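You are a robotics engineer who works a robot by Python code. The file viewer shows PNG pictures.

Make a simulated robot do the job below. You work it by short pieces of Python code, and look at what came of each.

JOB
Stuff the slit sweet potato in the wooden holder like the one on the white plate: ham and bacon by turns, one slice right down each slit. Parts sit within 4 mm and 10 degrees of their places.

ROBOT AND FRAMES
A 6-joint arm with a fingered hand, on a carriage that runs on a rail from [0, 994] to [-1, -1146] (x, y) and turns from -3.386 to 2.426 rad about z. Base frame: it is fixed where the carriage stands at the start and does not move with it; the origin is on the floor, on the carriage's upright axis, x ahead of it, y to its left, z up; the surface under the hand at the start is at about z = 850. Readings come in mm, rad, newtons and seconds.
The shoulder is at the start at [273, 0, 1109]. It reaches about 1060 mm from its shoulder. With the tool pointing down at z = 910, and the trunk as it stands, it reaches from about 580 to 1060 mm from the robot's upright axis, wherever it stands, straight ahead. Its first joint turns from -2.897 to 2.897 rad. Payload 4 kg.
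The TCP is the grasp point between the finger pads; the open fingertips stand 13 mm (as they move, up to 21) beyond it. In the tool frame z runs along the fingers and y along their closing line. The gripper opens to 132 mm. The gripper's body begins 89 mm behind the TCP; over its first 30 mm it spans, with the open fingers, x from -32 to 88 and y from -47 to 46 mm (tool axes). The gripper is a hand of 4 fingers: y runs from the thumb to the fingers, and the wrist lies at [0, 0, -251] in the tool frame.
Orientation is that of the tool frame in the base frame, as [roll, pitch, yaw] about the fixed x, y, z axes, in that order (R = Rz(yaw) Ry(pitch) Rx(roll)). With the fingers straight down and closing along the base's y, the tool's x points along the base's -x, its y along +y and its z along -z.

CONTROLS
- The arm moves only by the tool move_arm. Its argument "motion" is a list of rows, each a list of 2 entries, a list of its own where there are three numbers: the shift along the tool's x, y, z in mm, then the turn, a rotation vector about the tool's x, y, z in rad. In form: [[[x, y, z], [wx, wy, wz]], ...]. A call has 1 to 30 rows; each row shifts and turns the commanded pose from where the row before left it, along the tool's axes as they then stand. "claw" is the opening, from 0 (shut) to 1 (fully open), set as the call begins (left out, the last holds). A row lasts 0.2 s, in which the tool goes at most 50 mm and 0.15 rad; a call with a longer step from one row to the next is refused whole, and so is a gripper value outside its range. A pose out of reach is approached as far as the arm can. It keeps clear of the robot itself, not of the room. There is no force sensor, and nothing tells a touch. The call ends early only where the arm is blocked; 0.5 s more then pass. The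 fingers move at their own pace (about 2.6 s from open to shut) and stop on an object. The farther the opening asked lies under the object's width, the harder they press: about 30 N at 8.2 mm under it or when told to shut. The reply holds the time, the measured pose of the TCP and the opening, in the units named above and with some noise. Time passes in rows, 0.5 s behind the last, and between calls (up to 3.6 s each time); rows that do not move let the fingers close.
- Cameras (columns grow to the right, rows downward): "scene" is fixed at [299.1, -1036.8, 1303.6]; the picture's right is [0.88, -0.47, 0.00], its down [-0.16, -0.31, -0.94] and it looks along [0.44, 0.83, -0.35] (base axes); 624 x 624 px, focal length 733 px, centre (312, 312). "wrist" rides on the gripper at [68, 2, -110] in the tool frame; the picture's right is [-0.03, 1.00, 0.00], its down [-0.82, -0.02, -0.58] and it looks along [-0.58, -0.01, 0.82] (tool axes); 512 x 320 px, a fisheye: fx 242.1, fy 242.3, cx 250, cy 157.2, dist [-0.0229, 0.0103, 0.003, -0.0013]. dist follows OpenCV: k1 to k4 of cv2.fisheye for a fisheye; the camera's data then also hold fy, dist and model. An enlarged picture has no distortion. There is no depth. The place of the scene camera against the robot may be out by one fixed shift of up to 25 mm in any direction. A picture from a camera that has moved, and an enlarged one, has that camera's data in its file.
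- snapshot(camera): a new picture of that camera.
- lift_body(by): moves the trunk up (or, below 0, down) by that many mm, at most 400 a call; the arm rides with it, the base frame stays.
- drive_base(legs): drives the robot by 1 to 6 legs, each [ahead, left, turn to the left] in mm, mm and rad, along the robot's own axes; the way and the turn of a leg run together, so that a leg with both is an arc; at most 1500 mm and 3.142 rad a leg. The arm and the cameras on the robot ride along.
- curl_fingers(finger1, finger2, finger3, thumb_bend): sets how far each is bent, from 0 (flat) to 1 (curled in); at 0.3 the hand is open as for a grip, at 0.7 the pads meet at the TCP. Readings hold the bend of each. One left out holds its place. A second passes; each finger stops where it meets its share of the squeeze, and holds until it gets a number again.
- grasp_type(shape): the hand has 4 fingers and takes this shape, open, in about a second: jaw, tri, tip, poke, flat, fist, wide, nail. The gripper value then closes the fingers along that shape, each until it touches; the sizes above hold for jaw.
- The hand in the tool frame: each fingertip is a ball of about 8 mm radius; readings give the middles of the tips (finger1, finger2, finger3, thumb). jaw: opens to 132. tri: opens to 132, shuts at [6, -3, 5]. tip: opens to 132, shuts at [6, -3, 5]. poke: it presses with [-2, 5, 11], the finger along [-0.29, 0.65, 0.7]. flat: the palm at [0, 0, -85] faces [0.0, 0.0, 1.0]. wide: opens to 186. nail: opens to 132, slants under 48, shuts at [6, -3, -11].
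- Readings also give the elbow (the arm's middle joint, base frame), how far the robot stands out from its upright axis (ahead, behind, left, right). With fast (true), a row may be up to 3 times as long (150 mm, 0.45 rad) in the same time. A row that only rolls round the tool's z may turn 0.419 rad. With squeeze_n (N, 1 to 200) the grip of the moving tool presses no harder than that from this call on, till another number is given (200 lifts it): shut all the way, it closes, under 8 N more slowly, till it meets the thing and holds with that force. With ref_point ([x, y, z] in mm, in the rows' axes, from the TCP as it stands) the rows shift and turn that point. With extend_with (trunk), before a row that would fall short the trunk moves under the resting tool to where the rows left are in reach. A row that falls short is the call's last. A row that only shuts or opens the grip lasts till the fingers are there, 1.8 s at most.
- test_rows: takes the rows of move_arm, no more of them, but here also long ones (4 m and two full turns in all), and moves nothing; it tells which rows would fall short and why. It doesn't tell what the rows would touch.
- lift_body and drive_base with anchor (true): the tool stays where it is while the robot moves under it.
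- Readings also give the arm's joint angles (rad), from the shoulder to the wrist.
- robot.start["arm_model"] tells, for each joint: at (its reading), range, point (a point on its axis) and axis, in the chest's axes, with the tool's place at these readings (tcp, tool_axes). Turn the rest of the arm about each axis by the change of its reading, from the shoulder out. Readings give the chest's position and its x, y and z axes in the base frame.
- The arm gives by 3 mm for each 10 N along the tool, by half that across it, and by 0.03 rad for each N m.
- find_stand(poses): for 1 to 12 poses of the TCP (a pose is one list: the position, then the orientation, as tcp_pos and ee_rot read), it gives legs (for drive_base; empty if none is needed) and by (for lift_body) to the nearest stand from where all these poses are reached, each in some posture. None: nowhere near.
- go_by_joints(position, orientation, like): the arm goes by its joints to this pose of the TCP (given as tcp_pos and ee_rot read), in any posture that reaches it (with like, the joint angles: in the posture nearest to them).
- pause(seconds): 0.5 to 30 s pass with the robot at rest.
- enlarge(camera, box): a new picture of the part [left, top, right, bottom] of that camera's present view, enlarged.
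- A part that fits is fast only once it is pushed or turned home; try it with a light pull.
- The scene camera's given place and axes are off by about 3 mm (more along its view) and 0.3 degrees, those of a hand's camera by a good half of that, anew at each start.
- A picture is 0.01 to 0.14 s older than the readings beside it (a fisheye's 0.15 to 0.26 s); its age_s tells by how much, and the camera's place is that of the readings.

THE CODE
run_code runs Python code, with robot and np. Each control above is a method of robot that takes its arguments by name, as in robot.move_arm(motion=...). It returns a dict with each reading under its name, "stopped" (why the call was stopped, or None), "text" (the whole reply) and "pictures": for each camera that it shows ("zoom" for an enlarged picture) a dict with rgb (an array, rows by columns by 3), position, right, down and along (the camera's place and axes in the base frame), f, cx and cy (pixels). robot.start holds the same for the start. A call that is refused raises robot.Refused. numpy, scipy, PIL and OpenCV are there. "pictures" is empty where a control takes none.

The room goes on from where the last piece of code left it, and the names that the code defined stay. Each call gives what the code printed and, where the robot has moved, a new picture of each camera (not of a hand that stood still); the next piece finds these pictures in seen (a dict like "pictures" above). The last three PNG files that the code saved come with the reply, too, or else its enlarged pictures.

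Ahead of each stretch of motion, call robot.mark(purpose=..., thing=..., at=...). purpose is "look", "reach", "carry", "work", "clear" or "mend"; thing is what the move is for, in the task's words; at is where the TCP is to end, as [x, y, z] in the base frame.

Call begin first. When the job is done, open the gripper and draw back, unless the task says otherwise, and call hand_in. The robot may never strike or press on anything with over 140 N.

Request:
begin()

```text
The code runs in /workdir/runs/start0.
time: 0.0
tcp_pos: [623.6, -0.8, 1208.2]
ee_rot: [3.141, 0.001, 3.141]
gripper_width: 131.8
shape: jaw
bend: [0.3, 0.3, 0.3, 0.3]
fingertips: [[18.0, 74.3, 5.2], [-18.2, 74.1, 4.8], [-17.5, -74.4, 5.1], [17.8, -73.7, 4.5]]
joint angles: [0.002, -0.141, 0.0, 2.016, 0.0, 1.269, -1.571]
elbow: [252.7, 2.2, 1536.2]
trunk travel left (down, up): [-425.0, 203.0]
robot x, y, heading: [-0.9, 1.5, -0.001]
stands out: [664.0, 300.0, 1224.0, 1376.0]
chest position: [272.8, -0.3, 1109.2]
chest axes: [[1.0, 0.0, 0.0], [0.0, 1.0, 0.0], [0.0, 0.0, 1.0]]
at 0 s; pictures: scene, wrist
```

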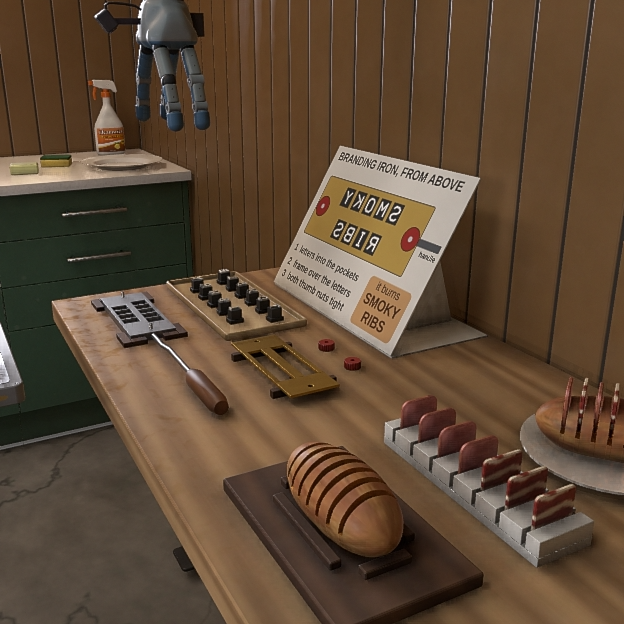

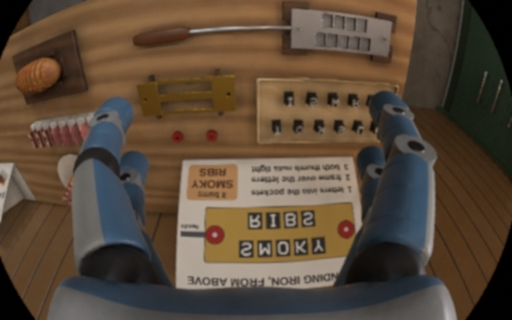

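```python
from PIL import Image
print(robot.start.keys())
print(robot.start['arm_model'])
for k,v in robot.start['pictures'].items():
    print(k,{a:b for a,b in v.items() if a!='rgb'})
def save(p,name): Image.fromarray(np.asarray(p['rgb']).astype(np.uint8)).save(name)
Z={}
for nm,box in dict(pot=[270,420,430,580],rack=[380,380,600,600],plate=[500,360,624,500]).items():
    r=robot.enlarge(camera='scene',box=box)
    Z[nm]=r['pictures']['zoom']; save(Z[nm],nm+'.png')
    print(nm,Z[nm]['rgb'].shape,{a:b for a,b in Z[nm].items() if a!='rgb'})
```

```text
dict_keys(['stopped', 'text', 'time', 'tcp_pos', 'ee_rot', 'gripper_width', 'shape', 'bend', 'fingertips', 'joint angles', 'elbow', 'trunk travel left (down, up)', 'robot x, y, heading', 'stands out', 'chest position', 'chest axes', 'pictures', 'arm_model'])
{'at': [0.00087, -0.14155, 0.0, 2.01498, -0.00017, 1.26798, -1.57167], 'range': [[-2.86234, 2.86234], [-1.46608, 2.05949], [0.0, 0.0], [0.03491, 2.56563], [-2.86234, 2.86234], [-2.00713, 2.00713], [-3.00197, 3.00197]], 'point': [[0.0, 0.0, -162.5], [0.0, 0.0, 0.0], [-17.9, 0.0, 125.9], [-20.1, 0.0, 425.4], [106.7, -0.1, 427.8], [350.7, -0.3, 351.5], [350.7, -0.3, 281.5]], 'axis': [[0.0, 0.0, -1.0], [0.0009, 1.0, 0.0], [0.0, 0.0, 0.0], [0.0009, 1.0, 0.0], [0.9545, -0.0009, -0.2981], [0.0009, 1.0, -0.0001], [0.0, -0.0001, -1.0]], 'slides': [False, False, False, False, False, False, False], 'tcp': [350.7, -0.3, 100.2], 'tool_axes': [[-1.0, 0.0001, 0.0], [0.0001, 1.0, -0.0001], [0.0, -0.0001, -1.0]]}
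scene {'position': array([  299.1, -1036.8,  1303.6]), 'right': array([ 0.8825, -0.4704,  0.    ]), 'down': array([-0.1628, -0.3054, -0.9382]), 'along': array([ 0.4413,  0.8279, -0.3461]), 'f': 732.9, 'cx': 312.0, 'cy': 312.0, 'age_s': 0.035}
wrist {'position': array([ 555.3,    2. , 1319. ]), 'right': array([ 2.500e-02,  9.997e-01, -3.000e-04]), 'down': array([ 0.8166, -0.0203,  0.577 ]), 'along': array([ 0.5768, -0.0146, -0.8167]), 'f': 242.1, 'cx': 250.0, 'cy': 157.2, 'fy': 242.3, 'dist': array([-0.0229,  0.0103,  0.003 , -0.0013]), 'model': 'fisheye', 'age_s': 0.232}
pot (624, 624, 3) {'position': array([  299.1, -1036.8,  1303.6]), 'right': array([ 0.8825, -0.4704,  0.    ]), 'down': array([-0.1628, -0.3054, -0.9382]), 'along': array([ 0.4413,  0.8279, -0.3461]), 'f': 2858.3, 'cx': 163.8, 'cy': -421.2, 'age_s': 0.035}
rack (624, 624, 3) {'position': array([  299.1, -1036.8,  1303.6]), 'right': array([ 0.8825, -0.4704,  0.    ]), 'down': array([-0.1628, -0.3054, -0.9382]), 'along': array([ 0.4413,  0.8279, -0.3461]), 'f': 2078.8, 'cx': -192.9, 'cy': -192.9, 'age_s': 0.035}
plate (624, 624, 3) {'position': array([  299.1, -1036.8,  1303.6]), 'right': array([ 0.8825, -0.4704,  0.    ]), 'down': array([-0.1628, -0.3054, -0.9382]), 'along': array([ 0.4413,  0.8279, -0.3461]), 'f': 3266.6, 'cx': -766.6, 'cy': -213.9, 'age_s': 0.035}
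at 0 s; pictures: pot.png, rack.png, plate.png
```

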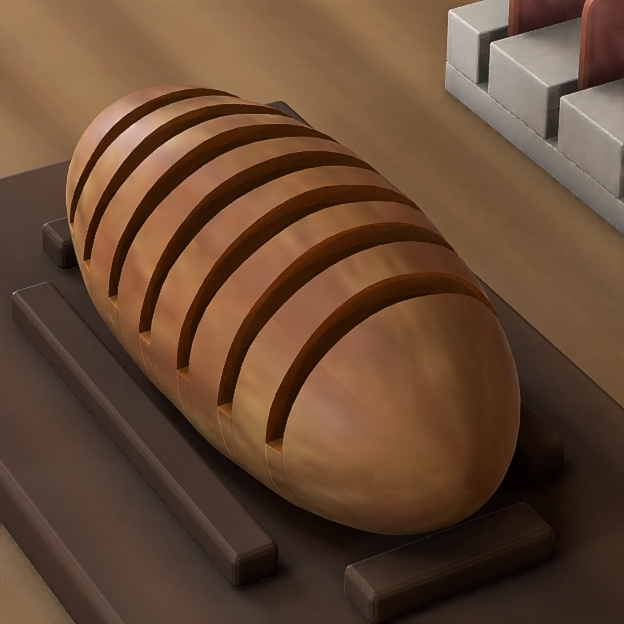

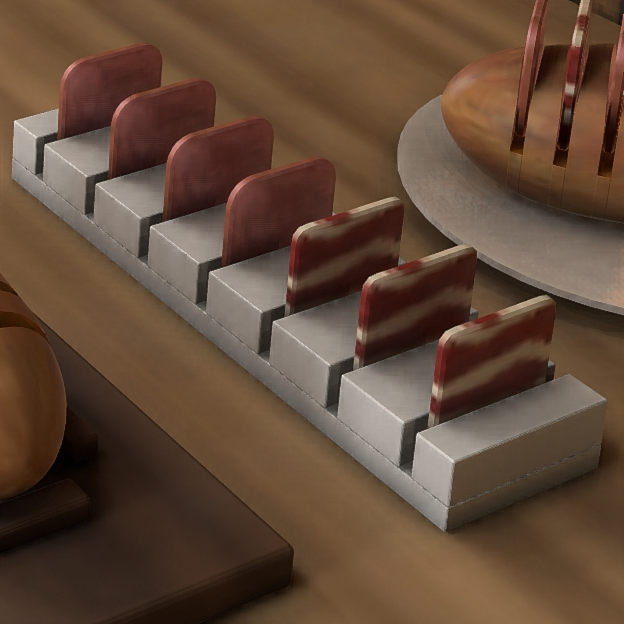

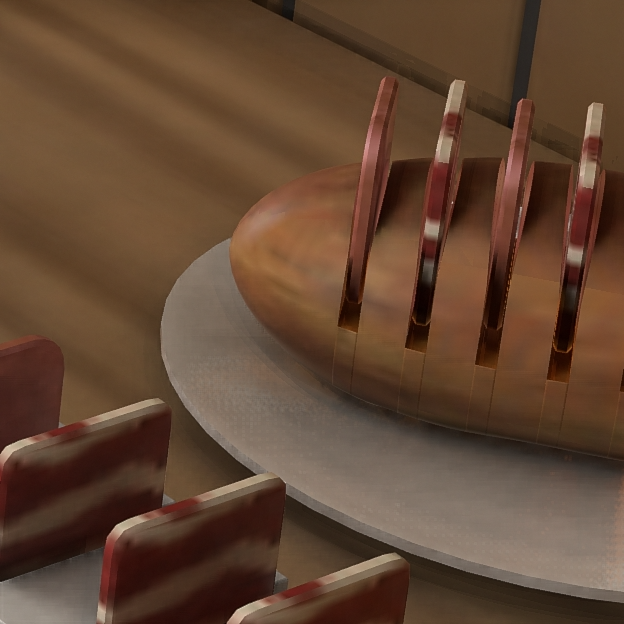

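```python
import cv2
from scipy.spatial.transform import Rotation as Rot
np.set_printoptions(precision=2,suppress=True,linewidth=150)
def ray(p,u,v):
    if p.get('model')=='fisheye':
        K=np.array([[p['f'],0,p['cx']],[0,p['fy'],p['cy']],[0,0,1.]])
        x,y=cv2.fisheye.undistortPoints(np.array([[[u,v]]],float),K,np.array(p['dist']))[0,0]
    else:
        x=(u-p['cx'])/p['f']; y=(v-p['cy'])/p.get('fy',p['f'])
    d=p['along']+x*p['right']+y*p['down']
    return d/np.linalg.norm(d)
def onz(p,u,v,z):
    d=ray(p,u,v); return p['position']+d*(z-p['position'][2])/d[2]
def proj(p,P):
    P=np.atleast_2d(P)-p['position']
    c=np.stack([P@p['right'],P@p['down'],P@p['along']],1)
    if p.get('model')=='fisheye':
        r=np.hypot(c[:,0],c[:,1]); th=np.arctan2(r,c[:,2]); k=p['dist']
        td=th*(1+k[0]*th**2+k[1]*th**4+k[2]*th**6+k[3]*th**8)
        return np.stack([p['cx']+p['f']*td*c[:,0]/r,p['cy']+p['fy']*td*c[:,1]/r],1)
    return np.stack([p['cx']+p['f']*c[:,0]/c[:,2],p['cy']+p.get('fy',p['f'])*c[:,1]/c[:,2]],1)
S0=robot.start['pictures']['scene']; W0=robot.start['pictures']['wrist']
print('rack bottom', onz(Z['rack'],447,531,850), onz(Z['rack'],600,467,850), onz(Z['rack'],12,179,850))
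print('board', onz(Z['rack'],292,582,850), onz(S0,224,490,850))
print('plate', onz(Z['plate'],160,330,860))
r=robot.enlarge(camera='wrist',box=[0,20,130,220]); Z['w0']=r['pictures']['zoom']; save(Z['w0'],'w0.png')
print({a:b for a,b in Z['w0'].items() if a!='rgb'})
r=robot.enlarge(camera='wrist',box=[0,20,100,120]); Z['w0b']=r['pictures']['zoom']; save(Z['w0b'],'w0b.png')
r=robot.enlarge(camera='scene',box=[90,0,230,140]); Z['hand']=r['pictures']['zoom']; save(Z['hand'],'hand.png')
```

```text
rack bottom [ 741.54 -647.96  850.  ] [ 810.67 -648.28  850.  ] [ 739.65 -395.25  850.  ]
board [ 681.41 -642.84  850.  ] [ 532.87 -396.49  850.  ]
plate [ 885.95 -468.41  860.  ]
{'position': array([ 555.3,    2. , 1319. ]), 'right': array([ 0.03,  1.  , -0.  ]), 'down': array([ 0.82, -0.02,  0.58]), 'along': array([ 0.58, -0.01, -0.82]), 'f': 197.2, 'cx': 422.9, 'cy': 422.9, 'age_s': 0.232}
at 0 s; pictures: w0.png, w0b.png, hand.png
```

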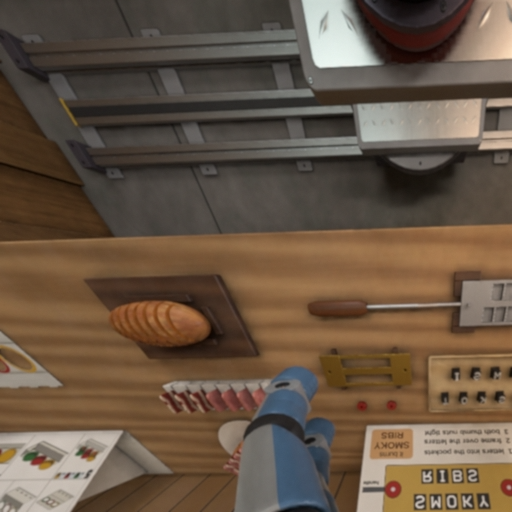

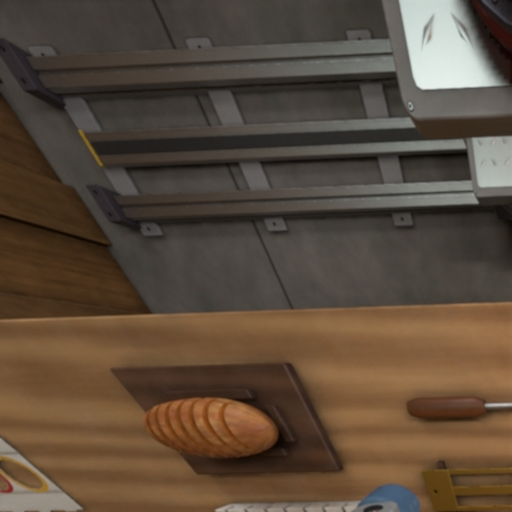

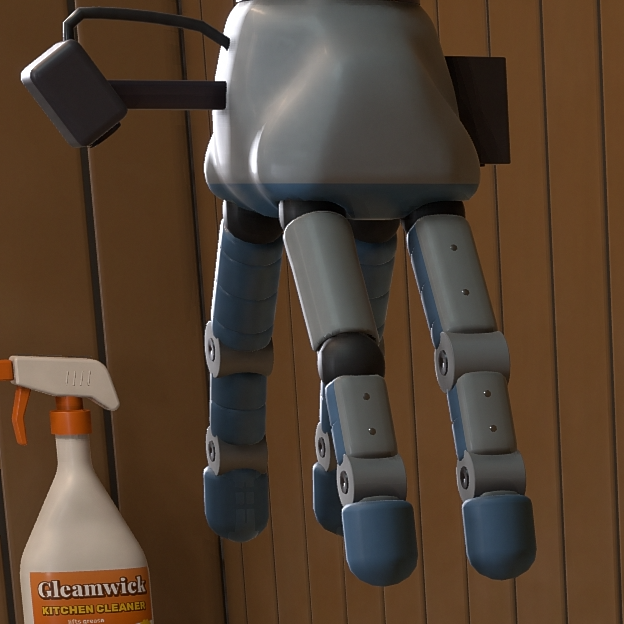

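```python
def zoom(cam,box,nm,sv=True):
    r=robot.enlarge(camera=cam,box=box); Z[nm]=r['pictures']['zoom']
    if sv: save(Z[nm],nm+'.png')
    return Z[nm]
zoom('scene',[280,435,400,555],'pot6')
zoom('scene',[500,470,604,574],'bac6')
zoom('scene',[380,380,484,484],'ham6')
```

```text
at 0 s; pictures: pot6.png, bac6.png, ham6.png
```

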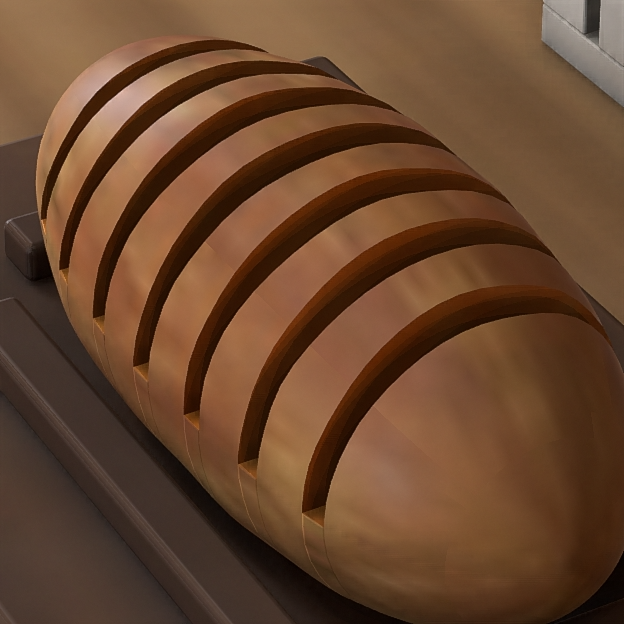

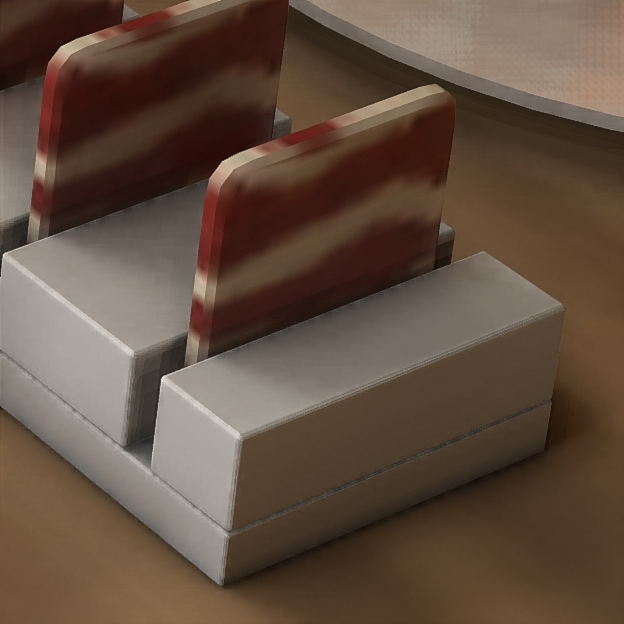

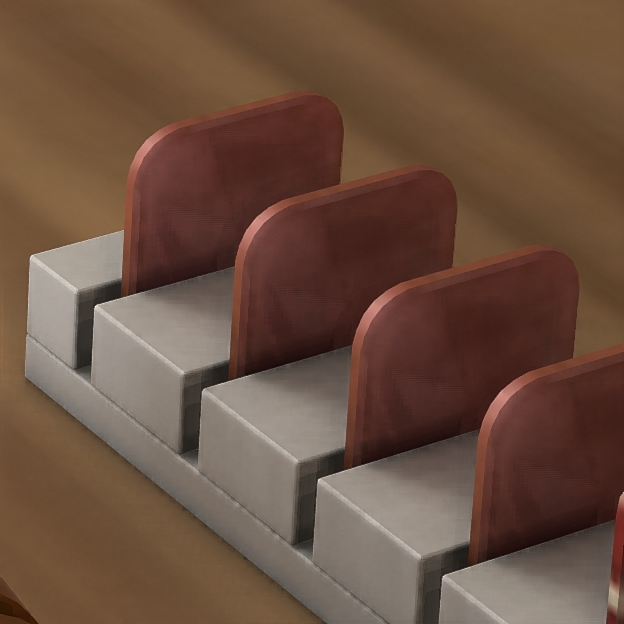

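```python
def onplane(p,u,v,ax,val):
    d=ray(p,u,v); return p['position']+d*(val-p['position'][ax])/d[ax]
b=Z['bac6']
c0=onz(b,223,586,850); c1=onz(b,549,448,850); print(c0,c1)
for uv in [(227,533),(240,437),(162,378),(151,468),(133,354),(124,446),(3,256)]:
    print(uv,onplane(b,*uv,0,c0[0]))
h=Z['ham6']
print(onz(h,25,377,850))
for uv in [(25,377),(26,336),(31,257),(78,290),(96,303),(183,373),(203,389),(299,461),(319,478),(421,559),(443,577)]:
    print(uv,onplane(h,*uv,0,740.0))
# bacon: near face assumed y
for y in (-624,-622):
    print(y,[onplane(b,*uv,1,y) for uv in [(198,360),(221,190),(245,165),(440,90),(456,105),(436,268)]])
# hand tips
H=Z['hand']
R0=Rot.from_euler('xyz',robot.start['ee_rot']).as_matrix()
for t in robot.start['fingertips']:
    P=np.array(robot.start['tcp_pos'])+R0@np.array(t); print(P,proj(H,P))
```

```text
[ 740.74 -648.23  850.  ] [ 810.62 -648.28  850.  ]
(227, 533) [ 740.74 -647.68  859.49]
(240, 437) [ 740.74 -647.78  877.22]
(162, 378) [ 740.74 -631.3   876.94]
(151, 468) [ 740.74 -631.29  860.14]
(133, 354) [ 740.74 -624.94  877.18]
(124, 446) [ 740.74 -625.33  860.19]
(3, 256) [ 740.74 -595.44  876.63]
[ 739.94 -394.65  850.  ]
(25, 377) [ 740.   -394.57  849.94]
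(26, 336) [ 740.   -394.36  859.2 ]
(31, 257) [ 740.   -395.03  877.38]
(78, 290) [ 740.   -411.59  878.15]
(96, 303) [ 740.   -417.8   878.36]
(183, 373) [ 740.   -446.9   877.86]
(203, 389) [ 740.   -453.36  877.77]
(299, 461) [ 740.   -483.15  878.31]
(319, 478) [ 740.   -489.17  878.02]
(421, 559) [ 740.   -518.65  877.7 ]
(443, 577) [ 740.   -524.79  877.53]
-624 [array([ 756.13, -624.  ,  870.03]), array([ 756.51, -624.  ,  901.5 ]), array([ 761.07, -624.  ,  904.59]), array([ 802.78, -624.  ,  905.2 ]), array([ 807.02, -624.  ,  901.07]), array([ 807.92, -624.  ,  869.74])]
-622 [array([ 758.34, -622.  ,  867.93]), array([ 758.73, -622.  ,  899.55]), array([ 763.31, -622.  ,  902.66]), array([ 805.22, -622.  ,  903.27]), array([ 809.48, -622.  ,  899.12]), array([ 810.38, -622.  ,  867.64])]
[ 605.65   73.51 1203.03] [[234.53 507.05]]
[ 641.85   73.29 1203.46] [[339.96 501.13]]
[ 641.06  -75.21 1203.07] [[488.59 542.09]]
[ 605.76  -74.49 1203.64] [[374.3  545.65]]
at 0 s; pictures: none, as the robot has not moved
```

```python
zoom('scene',[125,60,229,140],'tips6')
zoom('scene',[520,365,624,469],'model6')
P=Z['pot6']
fl=[((302,513),(323,523)),((238,463),(257,474)),((184,413),(199,423)),((134,365),(148,376)),((93,317),(104,328)),((60,269),(68,278)),((42,219),(46,228))]
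for z in (880,885,890):
    print(z)
    for a,bb in fl: print(onz(P,*a,z),onz(P,*bb,z))
o=[np.pi,0,np.pi]
poses=[[775,-415,915]+o,[775,-628,915]+o,[607,-470,935]+o,[607,-570,935]+o,[775,-628,990]+o,[607,-470,1000]+o]
r=robot.find_stand(poses=poses); print(r['text'])
```

```text
880
[ 583.9  -553.37  880.  ] [ 585.76 -557.53  880.  ]
[ 580.88 -535.57  880.  ] [ 582.33 -539.96  880.  ]
[ 579.35 -517.91  880.  ] [ 580.34 -521.86  880.  ]
[ 578.13 -500.42  880.  ] [ 578.83 -504.71  880.  ]
[ 578.38 -483.04  880.  ] [ 578.59 -487.23  880.  ]
[ 580.01 -465.66  880.  ] [ 580.01 -469.14  880.  ]
[ 584.67 -448.32  880.  ] [ 583.95 -451.57  880.  ]
885
[ 580.54 -559.08  885.  ] [ 582.38 -563.18  885.  ]
[ 577.55 -541.48  885.  ] [ 578.99 -545.82  885.  ]
[ 576.04 -524.03  885.  ] [ 577.02 -527.93  885.  ]
[ 574.84 -506.75  885.  ] [ 575.53 -510.99  885.  ]
[ 575.08 -489.57  885.  ] [ 575.29 -493.71  885.  ]
[ 576.7  -472.41  885.  ] [ 576.7  -475.84  885.  ]
[ 581.3  -455.27  885.  ] [ 580.59 -458.48  885.  ]
890
[ 577.18 -564.78  890.  ] [ 579.   -568.84  890.  ]
[ 574.22 -547.4   890.  ] [ 575.64 -551.69  890.  ]
[ 572.73 -530.15  890.  ] [ 573.7  -534.01  890.  ]
[ 571.54 -513.08  890.  ] [ 572.23 -517.27  890.  ]
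[ 571.78 -496.11  890.  ] [ 571.99 -500.2   890.  ]
[ 573.38 -479.15  890.  ] [ 573.38 -482.54  890.  ]
[ 577.93 -462.21  890.  ] [ 577.23 -465.39  890.  ]
legs: [[-0.1, -225.4, 0.0]]
by: 0.0
at 0 s; pictures: scene, wrist, tips6.png, model6.png
```

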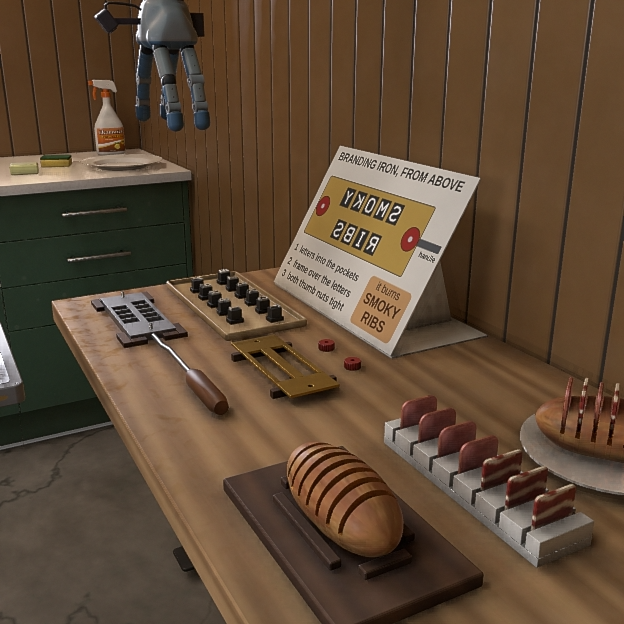

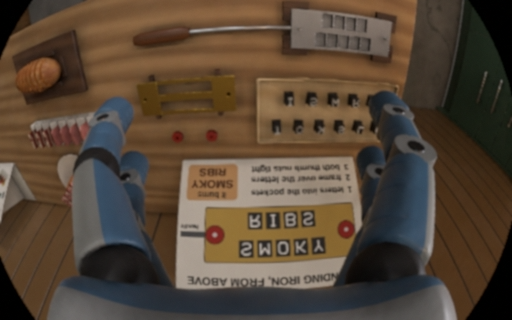

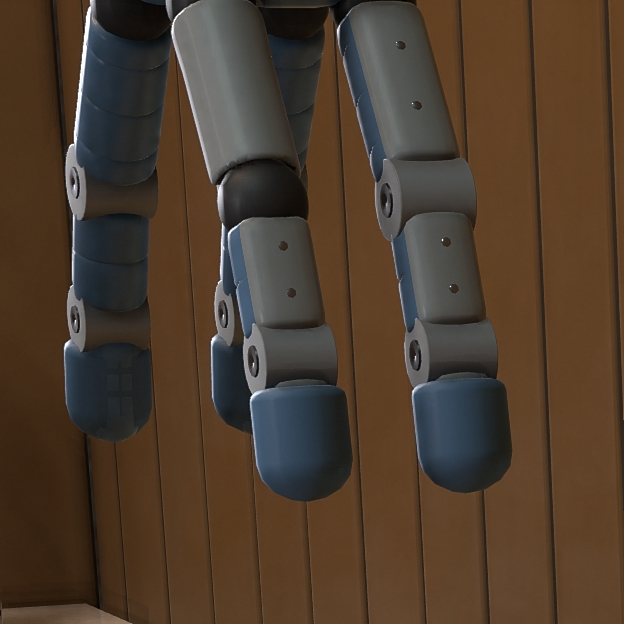

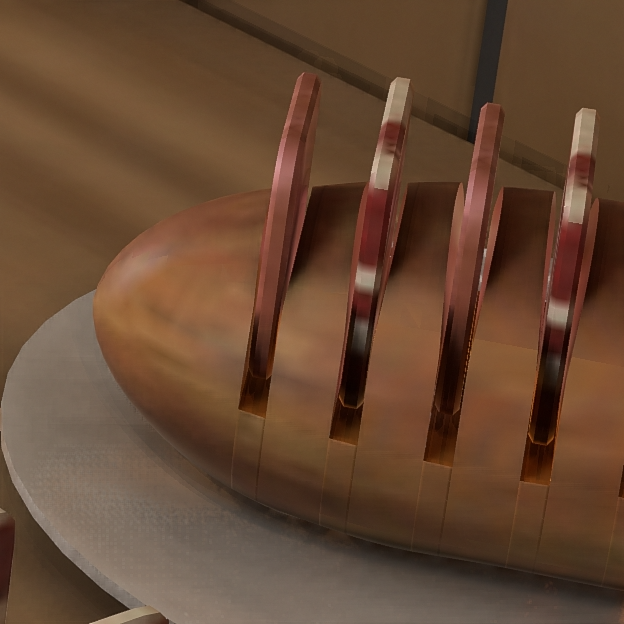

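```python
robot.mark(purpose='reach',thing='ham slice in the rack',at=[775,-522,915])
r=robot.drive_base(legs=[[0,-400,0]]); print(r['text'])
```

```text
time: 2.6
tcp_pos: [623.7, -403.6, 1209.9]
ee_rot: [3.141, 0.0, 3.139]
gripper_width: 131.8
shape: jaw
bend: [0.3, 0.3, 0.3, 0.3]
fingertips: [[18.0, 74.3, 5.2], [-18.2, 74.1, 4.8], [-17.5, -74.4, 5.1], [17.8, -73.7, 4.5]]
joint angles: [0.002, -0.141, 0.0, 2.016, 0.0, 1.269, -1.573]
elbow: [253.8, -401.8, 1534.9]
trunk travel left (down, up): [-425.0, 203.0]
robot x, y, heading: [-1.4, -395.0, -0.003]
stands out: [664.0, 300.0, 1625.0, 975.0]
chest position: [271.8, -401.6, 1109.2]
chest axes: [[1.0, -0.0032, 0.0], [0.0032, 1.0, 0.0], [0.0, 0.0, 1.0]]
at 3 s; pictures: scene, wrist
```

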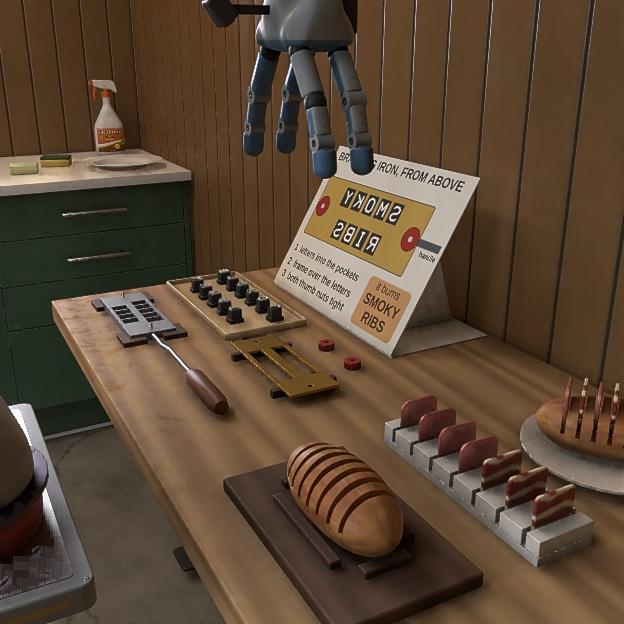

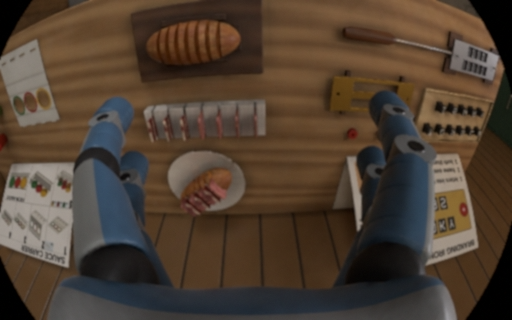

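```python
S1=seen['scene']; W1=seen['wrist']
print({a:b for a,b in W1.items() if a!='rgb'})
zoom('wrist',[135,0,255,100],'w1pot')
zoom('wrist',[135,60,275,180],'w1rack')
zoom('wrist',[160,140,255,225],'w1model')
zoom('scene',[235,60,385,190],'s1hand',sv=False)
for k in ('w1pot','w1rack','w1model'): print(k,{a:b for a,b in Z[k].items() if a!='rgb'})
```

```text
{'position': array([ 555.8, -401.6, 1319.4]), 'right': array([ 0.03,  1.  , -0.  ]), 'down': array([ 0.82, -0.02,  0.58]), 'along': array([ 0.58, -0.02, -0.82]), 'f': 242.1, 'cx': 250.0, 'cy': 157.2, 'fy': 242.3, 'dist': array([-0.02,  0.01,  0.  , -0.  ]), 'model': 'fisheye', 'age_s': 0.219}
w1pot {'position': array([ 555.8, -401.6, 1319.4]), 'right': array([ 0.03,  1.  , -0.  ]), 'down': array([ 0.82, -0.02,  0.58]), 'along': array([ 0.58, -0.02, -0.82]), 'f': 790.5, 'cx': 492.6, 'cy': 687.5, 'age_s': 0.219}
w1rack {'position': array([ 555.8, -401.6, 1319.4]), 'right': array([ 0.03,  1.  , -0.  ]), 'down': array([ 0.82, -0.02,  0.58]), 'along': array([ 0.58, -0.02, -0.82]), 'f': 772.4, 'cx': 426.9, 'cy': 396.4, 'age_s': 0.219}
w1model {'position': array([ 555.8, -401.6, 1319.4]), 'right': array([ 0.03,  1.  , -0.  ]), 'down': array([ 0.82, -0.02,  0.58]), 'along': array([ 0.58, -0.02, -0.82]), 'f': 1205.9, 'cx': 486.4, 'cy': 117.7, 'age_s': 0.219}
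at 3 s; pictures: w1pot.png, w1rack.png, w1model.png
```

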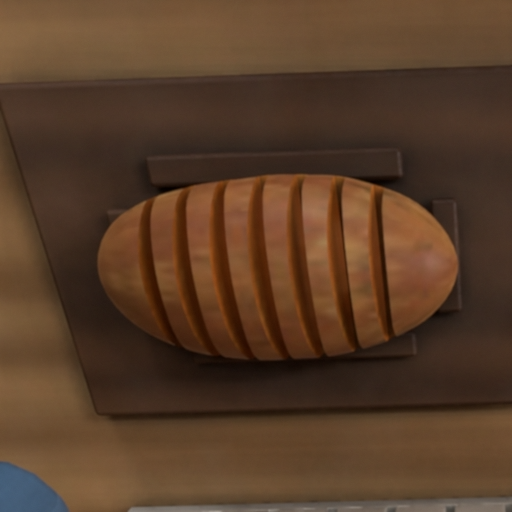

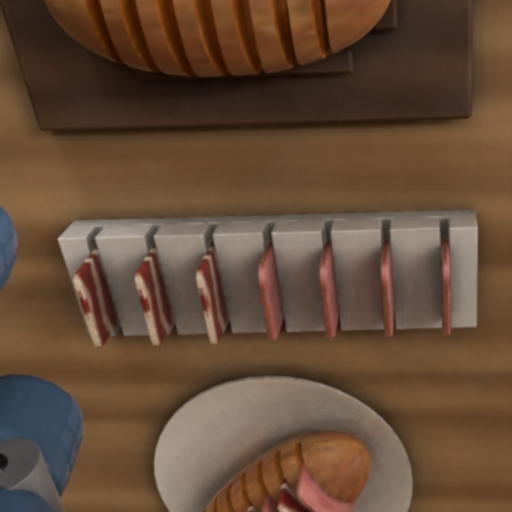

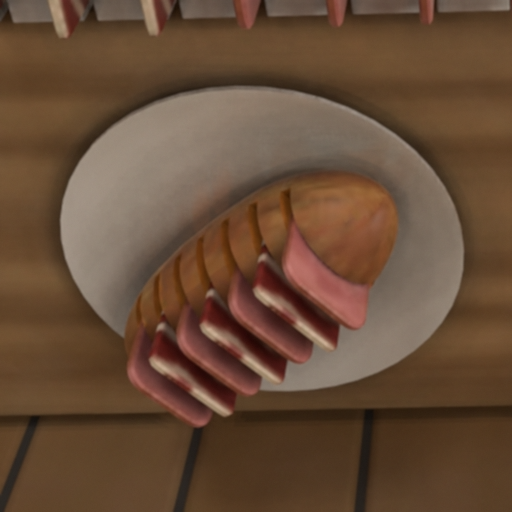

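```python
def tri(obs):
    A=np.zeros((3,3)); bb=np.zeros(3); L=[]
    for p,u,v in obs:
        d=ray(p,u,v); M=np.eye(3)-np.outer(d,d); A+=M; bb+=M@p['position']; L.append((M,p['position']))
    X=np.linalg.solve(A,bb)
    return X,[round(float(np.linalg.norm(M@(X-c))),2) for M,c in L]
w=Z['w1rack']
print('rack corner top',tri([(w,58,238),(Z['bac6'],240,437)]), onz(w,58,238,878))
print('rack corner bottom',tri([(w,75,221),(Z['bac6'],223,586)]), onz(w,75,221,850))
print('rack corner far top',tri([(w,477,221),(Z['ham6'],31,257)]), onz(w,477,221,878), onz(w,478,327,878))
print('board corner',tri([(w,39,129),(Z['rack'],292,548)]), onz(w,39,129,862))
for uv in [(78,277),(99,344),(139,275),(157,343),(200,273),(215,341),(262,275),(275,335),(323,272),(331,334),(386,270),(389,332),(447,268),(447,331)]:
    print(uv,onz(w,*uv,908))
w=Z['w1pot']
for uv in [(97,258),(459,262),(290,174),(290,361)]: print(uv,onz(w,*uv,895))
```

```text
rack corner top (array([ 748.96, -639.12,  867.53]), [1.38, 1.38]) [ 743.13 -632.81  878.  ]
rack corner bottom (array([ 749.44, -639.13,  839.25]), [1.39, 1.39]) [ 743.75 -633.02  850.  ]
rack corner far top (array([ 748.2 , -377.33,  865.29]), [3.53, 3.53]) [ 739.36 -376.81  878.  ] [ 813.07 -375.48  878.  ]
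board corner (array([ 685.32, -635.62,  855.55]), [1.4, 1.4]) [ 682.2  -631.59  862.  ]
(78, 277) [ 755.08 -612.79  908.  ]
(99, 344) [ 801.17 -613.04  908.  ]
(139, 275) [ 754.8 -576.6  908. ]
(157, 343) [ 801.46 -576.77  908.  ]
(200, 273) [ 754.52 -540.53  908.  ]
(215, 341) [ 801.03 -540.42  908.  ]
(262, 275) [ 756.83 -504.39  908.  ]
(275, 335) [ 797.76 -502.56  908.  ]
(323, 272) [ 755.9  -468.38  908.  ]
(331, 334) [ 798.02 -467.9   908.  ]
(386, 270) [ 755.65 -431.41  908.  ]
(389, 332) [ 797.6  -432.03  908.  ]
(447, 268) [ 755.37 -395.74  908.  ]
(447, 331) [ 797.89 -396.3   908.  ]
(97, 258) [ 600.86 -591.14  895.  ]
(459, 262) [ 607.41 -419.3   895.  ]
(290, 174) [ 570.11 -493.56  895.  ]
(290, 361) [ 649.63 -507.65  895.  ]
at 3 s; pictures: none, as the robot has not moved
```

```python
RD=Rot.from_euler('xyz',[np.pi,0,np.pi]).as_matrix()
def avg(n=6):
    ps=[];rs=[]
    for i in range(n):
        r=robot.snapshot(camera='wrist'); ps.append(r['tcp_pos']); rs.append(Rot.from_euler('xyz',r['ee_rot']).as_quat())
    return np.mean(ps,0),Rot.from_quat(rs).mean().as_matrix(),r
p,R,r=avg(); print(p,Rot.from_matrix(R@RD.T).as_rotvec()*1000, r['time'])
cmd=dict(p=p.copy(),R=R.copy())
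def rows_for(pts,Rs):
    rows=[];p=cmd['p'].copy();R=cmd['R'].copy()
    for q,Q in zip(pts,Rs):
        rows.append([[float(a) for a in R.T@(q-p)],[float(a) for a in Rot.from_matrix(R.T@Q).as_rotvec()]]); p=q;R=Q
    return rows
def run_pts(pts,Rg=None,**kw):
    n=len(pts); Rg=cmd['R'] if Rg is None else Rg
    rv=Rot.from_matrix(cmd['R'].T@Rg).as_rotvec()
    Rs=[cmd['R']@Rot.from_rotvec(rv*(i+1)/n).as_matrix() for i in range(n)]
    r=robot.move_arm(motion=rows_for(pts,Rs),**kw)
    cmd['p']=np.array(pts[-1],float); cmd['R']=Rg.copy()
    print('t',r['time'],'cmd',cmd['p'],'tcp',r['tcp_pos'],'rot err mrad',Rot.from_matrix(Rot.from_euler('xyz',r['ee_rot']).as_matrix()@RD.T).as_rotvec()*1000,'w',r['gripper_width'],'stopped',r['stopped'])
    return r
def ease(n):
    t=np.arange(1,n+1)/n; return 0.5-0.5*np.cos(np.pi*t)
def line(q,n,**kw):
    q=np.array(q,float); return run_pts([cmd['p']+(q-cmd['p'])*s for s in ease(n)],**kw)
def curve_pts(ctrl,n):
    C=np.array([cmd['p']]+[np.array(c,float) for c in ctrl]); m=len(C)-1
    from math import comb
    t=np.linspace(0,1,400)[:,None]
    B=sum(comb(m,i)*t**i*(1-t)**(m-i)*C[i] for i in range(m+1))
    s=np.r_[0,np.cumsum(np.linalg.norm(np.diff(B,axis=0),axis=1))]
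    return [np.array([np.interp(e*s[-1],s,B[:,k]) for k in range(3)]) for e in ease(n)]
def curve(ctrl,n,**kw): return run_pts(curve_pts(ctrl,n),**kw)
robot.mark(purpose='reach',thing='ham slice in the rack',at=[777,-504,910])
r=curve([[770,-504,1060],[777,-504,965]],13,Rg=RD,claw=0.16)
print(r['text'])
```

```text
Traceback (most recent call last):
  File "code9", line 8, in <module>
    p,R,r=avg(); print(p,Rot.from_matrix(R@RD.T).as_rotvec()*1000, r['time'])
          ~~~^^
  File "code9", line 6, in avg
    r=robot.snapshot(camera='wrist'); ps.append(r['tcp_pos']); rs.append(Rot.from_euler('xyz',r['ee_rot']).as_quat())
                                                ~^^^^^^^^^^^
KeyError: 'tcp_pos'
at 3 s; pictures: none, as the robot has not moved
```

```python
cmd=dict(p=np.array([623.0,-403.2,1209.5]),R=Rot.from_euler('xyz',[np.pi,0,np.pi-0.003]).as_matrix())
def rows_for(pts,Rs):
    rows=[];p=cmd['p'].copy();R=cmd['R'].copy()
    for q,Q in zip(pts,Rs):
        rows.append([[float(a) for a in R.T@(q-p)],[float(a) for a in Rot.from_matrix(R.T@Q).as_rotvec()]]); p=q;R=Q
    return rows
LOG=[]
def run_pts(pts,Rg=None,**kw):
    n=len(pts); Rg=cmd['R'] if Rg is None else Rg
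    rv=Rot.from_matrix(cmd['R'].T@Rg).as_rotvec()
    Rs=[cmd['R']@Rot.from_rotvec(rv*(i+1)/n).as_matrix() for i in range(n)]
    r=robot.move_arm(motion=rows_for(pts,Rs),**kw)
    cmd['p']=np.array(pts[-1],float); cmd['R']=Rg.copy()
    LOG.append((cmd['p'].copy(),r))
    print('t',r['time'],'cmd',cmd['p'],'tcp',r['tcp_pos'],'rot err mrad',Rot.from_matrix(Rot.from_euler('xyz',r['ee_rot']).as_matrix()@RD.T).as_rotvec()*1000,'w',r['gripper_width'],'stopped',r['stopped'])
    return r
def ease(n):
    t=np.arange(1,n+1)/n; return 0.5-0.5*np.cos(np.pi*t)
def line(q,n,**kw):
    q=np.array(q,float); return run_pts([cmd['p']+(q-cmd['p'])*s for s in ease(n)],**kw)
from math import comb
def curve_pts(ctrl,n):
    C=np.array([cmd['p']]+[np.array(c,float) for c in ctrl]); m=len(C)-1
    t=np.linspace(0,1,400)[:,None]
    B=sum(comb(m,i)*t**i*(1-t)**(m-i)*C[i] for i in range(m+1))
    s=np.r_[0,np.cumsum(np.linalg.norm(np.diff(B,axis=0),axis=1))]
    return [np.array([np.interp(e*s[-1],s,B[:,k]) for k in range(3)]) for e in ease(n)]
def curve(ctrl,n,**kw): return run_pts(curve_pts(ctrl,n),**kw)
robot.mark(purpose='reach',thing='ham slice in the rack',at=[777,-504,910])
r=curve([[770,-504,1060],[777,-504,965]],13,Rg=RD,claw=0.16)
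print(r['text'])
```

```text
t 5.6 cmd [ 777. -504.  965.] tcp [776.3, -502.8, 965.3] rot err mrad [ 0.59 -0.   -2.59] w 21.3 stopped None
time: 5.6
tcp_pos: [776.3, -502.8, 965.3]
ee_rot: [3.141, 0.0, 3.139]
gripper_width: 21.3
shape: jaw
bend: [0.64, 0.64, 0.64, 0.64]
fingertips: [[17.4, 17.5, 5.2], [-18.0, 17.9, 5.7], [-18.5, -18.6, 4.9], [17.9, -17.8, 4.7]]
joint angles: [0.195, 0.48, 0.0, 1.92, 0.0, 0.742, -1.766]
elbow: [499.4, -449.5, 1468.5]
joints allow a turn about the tool's z of: [4.712, -1.222]
trunk travel left (down, up): [-425.0, 203.0]
robot x, y, heading: [-2.6, -401.7, -0.003]
stands out: [835.0, 300.0, 1626.0, 975.0]
chest position: [272.1, -402.1, 1109.6]
chest axes: [[1.0, -0.0032, 0.0001], [0.0032, 1.0, 0.0], [-0.0001, 0.0, 1.0]]
at 6 s; pictures: scene, wrist
```

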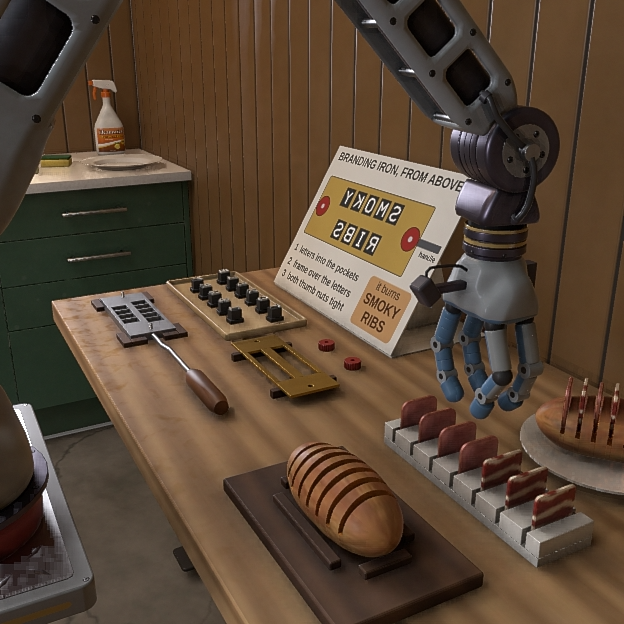

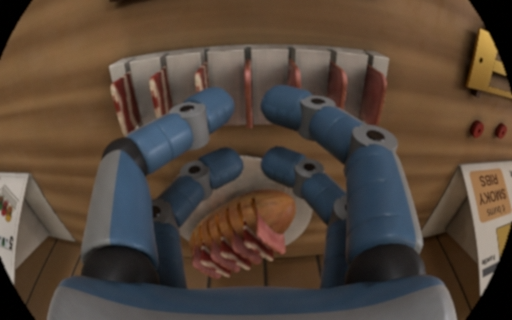

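```python
S2=seen['scene']; W2=seen['wrist']; r2=r
zoom('scene',[425,330,555,460],'s2hand')
zoom('wrist',[195,35,305,145],'w2c')
zoom('wrist',[100,30,400,190],'w2wide')
for k in ('w2c','w2wide'): print(k,{a:b for a,b in Z[k].items() if a!='rgb'})
```

```text
w2c {'position': array([ 707.8, -501.7, 1076.2]), 'right': array([0.03, 1.  , 0.  ]), 'down': array([ 0.82, -0.02,  0.58]), 'along': array([ 0.58, -0.02, -0.82]), 'f': 990.0, 'cx': 255.8, 'cy': 561.7, 'age_s': 0.215}
w2wide {'position': array([ 707.8, -501.7, 1076.2]), 'right': array([0.03, 1.  , 0.  ]), 'down': array([ 0.82, -0.02,  0.58]), 'along': array([ 0.58, -0.02, -0.82]), 'f': 312.8, 'cx': 255.8, 'cy': 339.5, 'age_s': 0.215}
at 6 s; pictures: s2hand.png, w2c.png, w2wide.png
```

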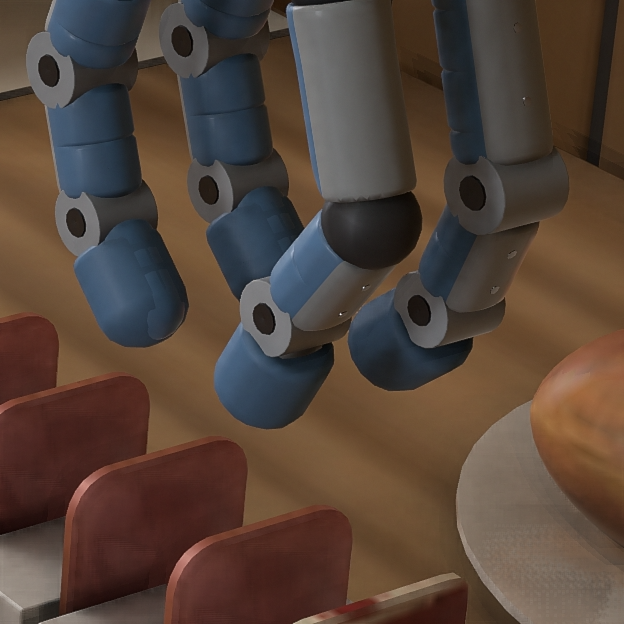

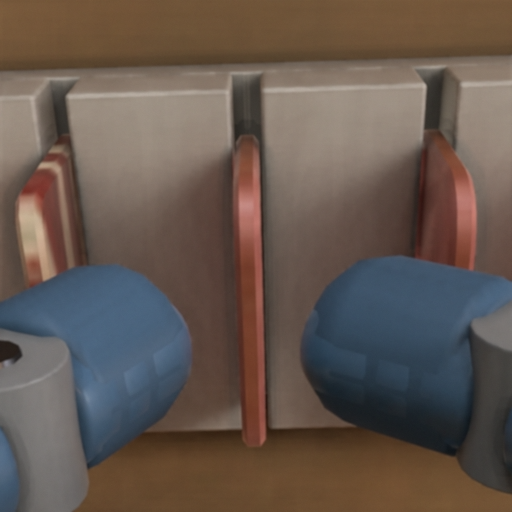

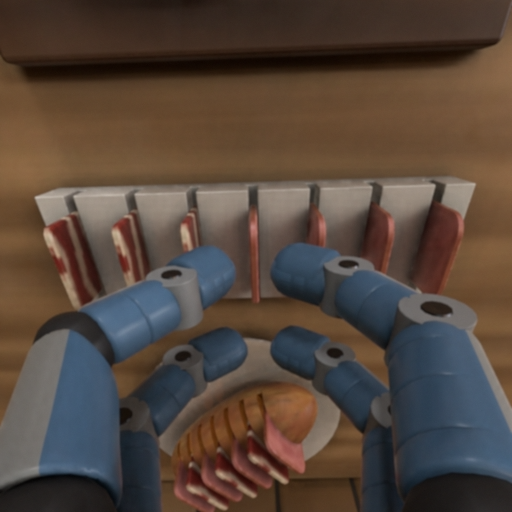

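```python
for i in range(4):
    s=robot.snapshot(camera='wrist')['pictures']['wrist']; print(s['position'],s['right']*1000,s['along']*1000)
zoom('wrist',[100,45,185,130],'w2L')
zoom('wrist',[315,40,400,125],'w2R')
zoom('wrist',[170,75,340,200],'w2F')
for k in ('w2L','w2R','w2F'): print(k,{a:b for a,b in Z[k].items() if a in('f','cx','cy','position')})
```

```text
[ 707.8 -501.7 1076.2] [ 29.3 999.6   1. ] [ 577.6  -16.1 -816.1]
[ 707.8 -501.7 1076.2] [ 29.3 999.6   1. ] [ 577.6  -16.1 -816.1]
[ 707.8 -501.7 1076.2] [ 29.3 999.6   1. ] [ 577.6  -16.1 -816.1]
[ 707.8 -501.7 1076.2] [ 29.3 999.6   1. ] [ 577.6  -16.1 -816.1]
w2L {'position': array([ 707.8, -501.7, 1076.2]), 'f': 989.0, 'cx': 785.5, 'cy': 606.6}
w2R {'position': array([ 707.8, -501.7, 1076.2]), 'f': 975.7, 'cx': -270.7, 'cy': 628.3}
w2F {'position': array([ 707.8, -501.7, 1076.2]), 'f': 665.8, 'cx': 239.2, 'cy': 317.7}
at 6 s; pictures: w2L.png, w2R.png, w2F.png
```

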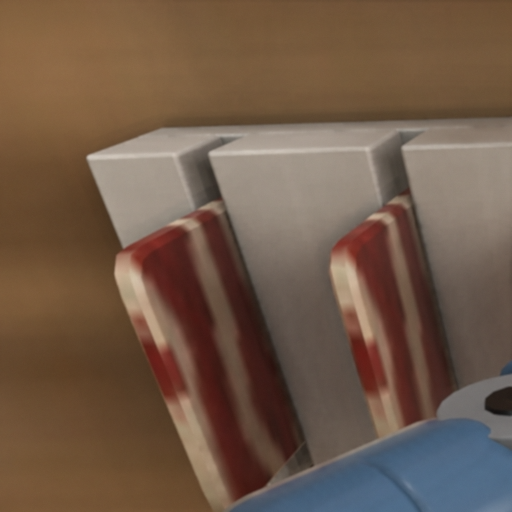

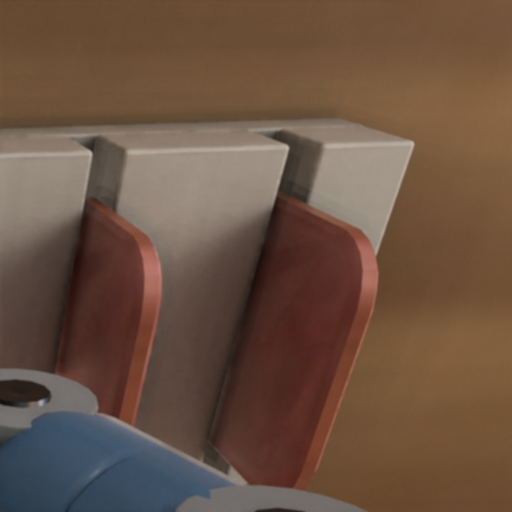

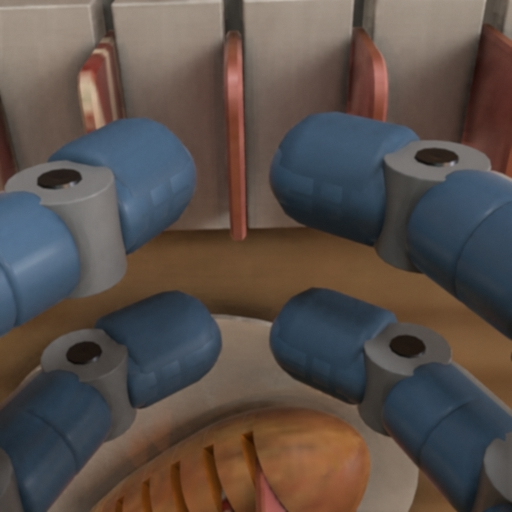

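```python
from scipy.optimize import least_squares
CAMT=np.array([68,2,-110.])
def camR(p): return np.stack([p['right'],p['down'],p['along']],1)
def corr(p,kind,par,dp=None):
    q=dict(p); Rc=camR(p)
    if kind=='s':
        Rn=Rot.from_rotvec(par[3:6]).as_matrix()@Rc; q['position']=p['position']+par[0:3]
    else:
        Rn=Rc@Rot.from_rotvec(par[9:12]).as_matrix(); q['position']=p['position']+Rc@par[6:9]
        if dp is not None:
            q['position']=q['position']+dp[:3]; Rn=Rot.from_rotvec(dp[3:]).as_matrix()@Rn
    q['right'],q['down'],q['along']=Rn.T; return q
OBS={
'A0':[('bac6',240,437),('w2L',88,158),('w1rack',58,238)],
'A0b':[('bac6',223,586),('w2L',163,128),('w1rack',75,221)],
'A1':[('bac6',162,378),('w2L',178,154)],
'A2':[('bac6',133,354),('w2L',209,153)],
'A3':[('bac6',3,256),('w2L',370,148)],
'B0':[('ham6',31,257),('w2R',413,143),('w1rack',477,221)],
'B0b':[('ham6',25,377),('w2R',343,119)],
'B1':[('ham6',78,290),('w2R',323,144)],
'B2':[('ham6',96,303),('w2R',288,146)],
'B3':[('ham6',183,373),('w2R',127,150)],
'B4':[('ham6',203,389),('w2R',91,151)],
'B5':[('ham6',299,461),('w2c',457,82)],
'B6':[('ham6',319,478),('w2c',424,83)],
'B7':[('ham6',421,559),('w2c',262,87)],
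'B8':[('ham6',443,577),('w2c',230,89)],
'f1':[('s2hand',76,221),('w2F',436,156)],
'th':[('s2hand',264,319),('w2F',59,178)],
'f2':[('s2hand',208,189),('w2F',407,346)],
'f3':[('s2hand',419,309),('w2F',84,353)],
'board':[('rack',292,548),('w1rack',39,129)],
}
def kind(nm): return 'w' if nm.startswith('w') else 's'
def shot(nm): return int(''.join(c for c in nm[1:3] if c.isdigit()))
def bundle(OBS,extra=None,shots=(1,2)):
    names=list(OBS); X0=[tri([(Z[n],u,v) for n,u,v in OBS[k]])[0] for k in names]
    ns=len(shots)
    def unpack(x):
        par=x[:12]; dps={s:x[12+6*i:18+6*i] for i,s in enumerate(shots)}; X=dict(zip(names,x[12+6*ns:].reshape(-1,3))); return par,dps,X
    def f(x):
        par,dps,X=unpack(x); res=[]; C={}
        for k in names:
            for n,u,v in OBS[k]:
                if n not in C: C[n]=corr(Z[n],kind(n),par,dps.get(shot(n)) if kind(n)=='w' else None)
                res+=list((proj(C[n],X[k])[0]-[u,v])/1.5)
        res+=list(par[:3]/15)+list(par[3:6]/0.004)+list(par[6:9]/1.3)+list(par[9:12]/0.0025)
        for d in dps.values(): res+=list(d[:3]/0.5)+list(d[3:]/0.001)
        if extra: res+=extra(par,dps,X)
        return np.array(res)
    x0=np.r_[np.zeros(12+6*ns),np.ravel(X0)]
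    s=least_squares(f,x0,x_scale='jac'); print('cost',s.cost,len(s.fun),len(x0))
    return unpack(s.x)+(s,)
def ex(par,dps,X):
    tops=[X[k][2] for k in X if k[0] in 'AB' and not k.endswith('b')]
    return list((np.array(tops)-np.mean(tops))/0.3)+[(X['A0b'][2]-X['B0b'][2])/0.3]
par,dps,X,s=bundle(OBS,ex)
print(par[:3],par[3:6]*1000,par[6:9],par[9:]*1000)
p2=np.array(r2['tcp_pos']); R2=Rot.from_euler('xyz',r2['ee_rot']).as_matrix()
for k in X: print(k,X[k], R2.T@(X[k]-p2) if k in('f1','f2','f3','th') else '')
```

```text
cost 34.572111153166695 124 84
[ 4.63 11.13  8.  ] [ 1.48 11.04  0.86] [-0.08 -0.06  0.03] [-3.   -1.78 -1.11]
A0 [ 743.13 -633.16  878.28] 
A0b [ 742.97 -633.36  850.51] 
A1 [ 743.05 -616.46  878.05] 
A2 [ 742.93 -610.28  878.34] 
A3 [ 742.97 -580.48  877.99] 
B0 [ 742.91 -377.69  878.15] 
B0b [ 742.99 -376.51  850.31] 
B1 [ 742.89 -394.18  878.46] 
B2 [ 743.02 -400.44  878.51] 
B3 [ 742.84 -429.95  878.37] 
B4 [ 742.81 -436.55  878.35] 
B5 [ 742.78 -466.57  878.58] 
B6 [ 742.77 -472.63  878.45] 
B7 [ 742.66 -502.34  878.29] 
B8 [ 742.83 -508.31  878.12] 
f1 [ 747.65 -472.93  978.64] [ 28.73  29.8  -13.32]
th [ 749.5  -531.29  980.05] [ 26.73 -28.55 -14.76]
f2 [ 784.28 -472.97  978.41] [ -7.91  29.86 -13.09]
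f3 [ 788.58 -534.93  974.29] [-12.36 -32.09  -9.01]
board [ 680.86 -629.52  866.75]
at 6 s; pictures: none, as the robot has not moved
```

```python
def C(nm): return corr(Z[nm],kind(nm),par,dps.get(shot(nm)) if kind(nm)=='w' else None)
slots=[-397.3,-433.3,-469.5,-505.4,-541.4,-577.4,-613.4]
h=C('ham6')
for i,(l,rr,t) in enumerate([((125,220),(343,140),(240,106)),((234,300),(456,215),(350,181)),((351,380),(577,300),(470,262))]):
    print(i,onplane(h,*l,1,slots[i]+1.2),onplane(h,*rr,1,slots[i]-1.2),onplane(h,*t,1,slots[i]+1.2))
b=C('bac6')
print(onplane(b,196,270,1,slots[6]+1.2),onplane(b,450,150,1,slots[6]-1.2),onplane(b,330,119,1,slots[6]+1.2))
def outline(xc,y,zb,W,Hh,rad,lean=0,n=8):
    pts=[]
    for cx,cz,a0 in [(W/2-rad,Hh-rad,0),(-W/2+rad,Hh-rad,90),(-W/2+rad,rad,180),(W/2-rad,rad,270)]:
        for a in np.radians(np.linspace(a0,a0+90,n)): pts.append([cx+rad*np.cos(a),cz+rad*np.sin(a)])
    pts=np.array(pts+[pts[0]])
    return np.stack([xc+pts[:,0],y+lean*pts[:,1],zb+pts[:,1]],1)
def overlay(nm,curves,out=None,sc=1.6,cam=None):
    c=cam or C(nm); im=cv2.resize(np.ascontiguousarray(Z[nm]['rgb']).astype(np.uint8),None,fx=sc,fy=sc,interpolation=cv2.INTER_CUBIC)
    for cu,col in curves:
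        uv=(proj(c,cu)+0.5)*sc-0.5
        cv2.polylines(im,[np.round(uv*16).astype(np.int32)],False,col,1,cv2.LINE_AA,4)
    Image.fromarray(im).save((out or nm+'_o')+'.png')
zoom('scene',[440,420,544,524],'s2mid',sv=False)
cur=[]
for i,y in enumerate(slots):
    for dy,col in ((-1.2,(0,255,0)),(1.2,(0,255,255))): cur.append((outline(778,y+dy,860.4,52,52,12 if i<4 else 5),col))
overlay('s2mid',cur); overlay('w2c',cur); overlay('ham6',cur)
```

```text
0 [ 752.34 -396.1   892.63] [ 803.19 -398.5   898.38] [ 779.04 -396.1   910.96]
1 [ 752.54 -432.1   892.61] [ 803.06 -434.5   898.56] [ 778.65 -432.1   911.19]
2 [ 752.48 -468.3   894.  ] [ 802.78 -470.7   897.91] [ 778.54 -468.3   911.36]
[ 752.51 -612.2   891.83] [ 803.48 -614.6   898.38] [ 778.07 -612.2   911.1 ]
at 6 s; pictures: s2mid_o.png, w2c_o.png, ham6_o.png
```

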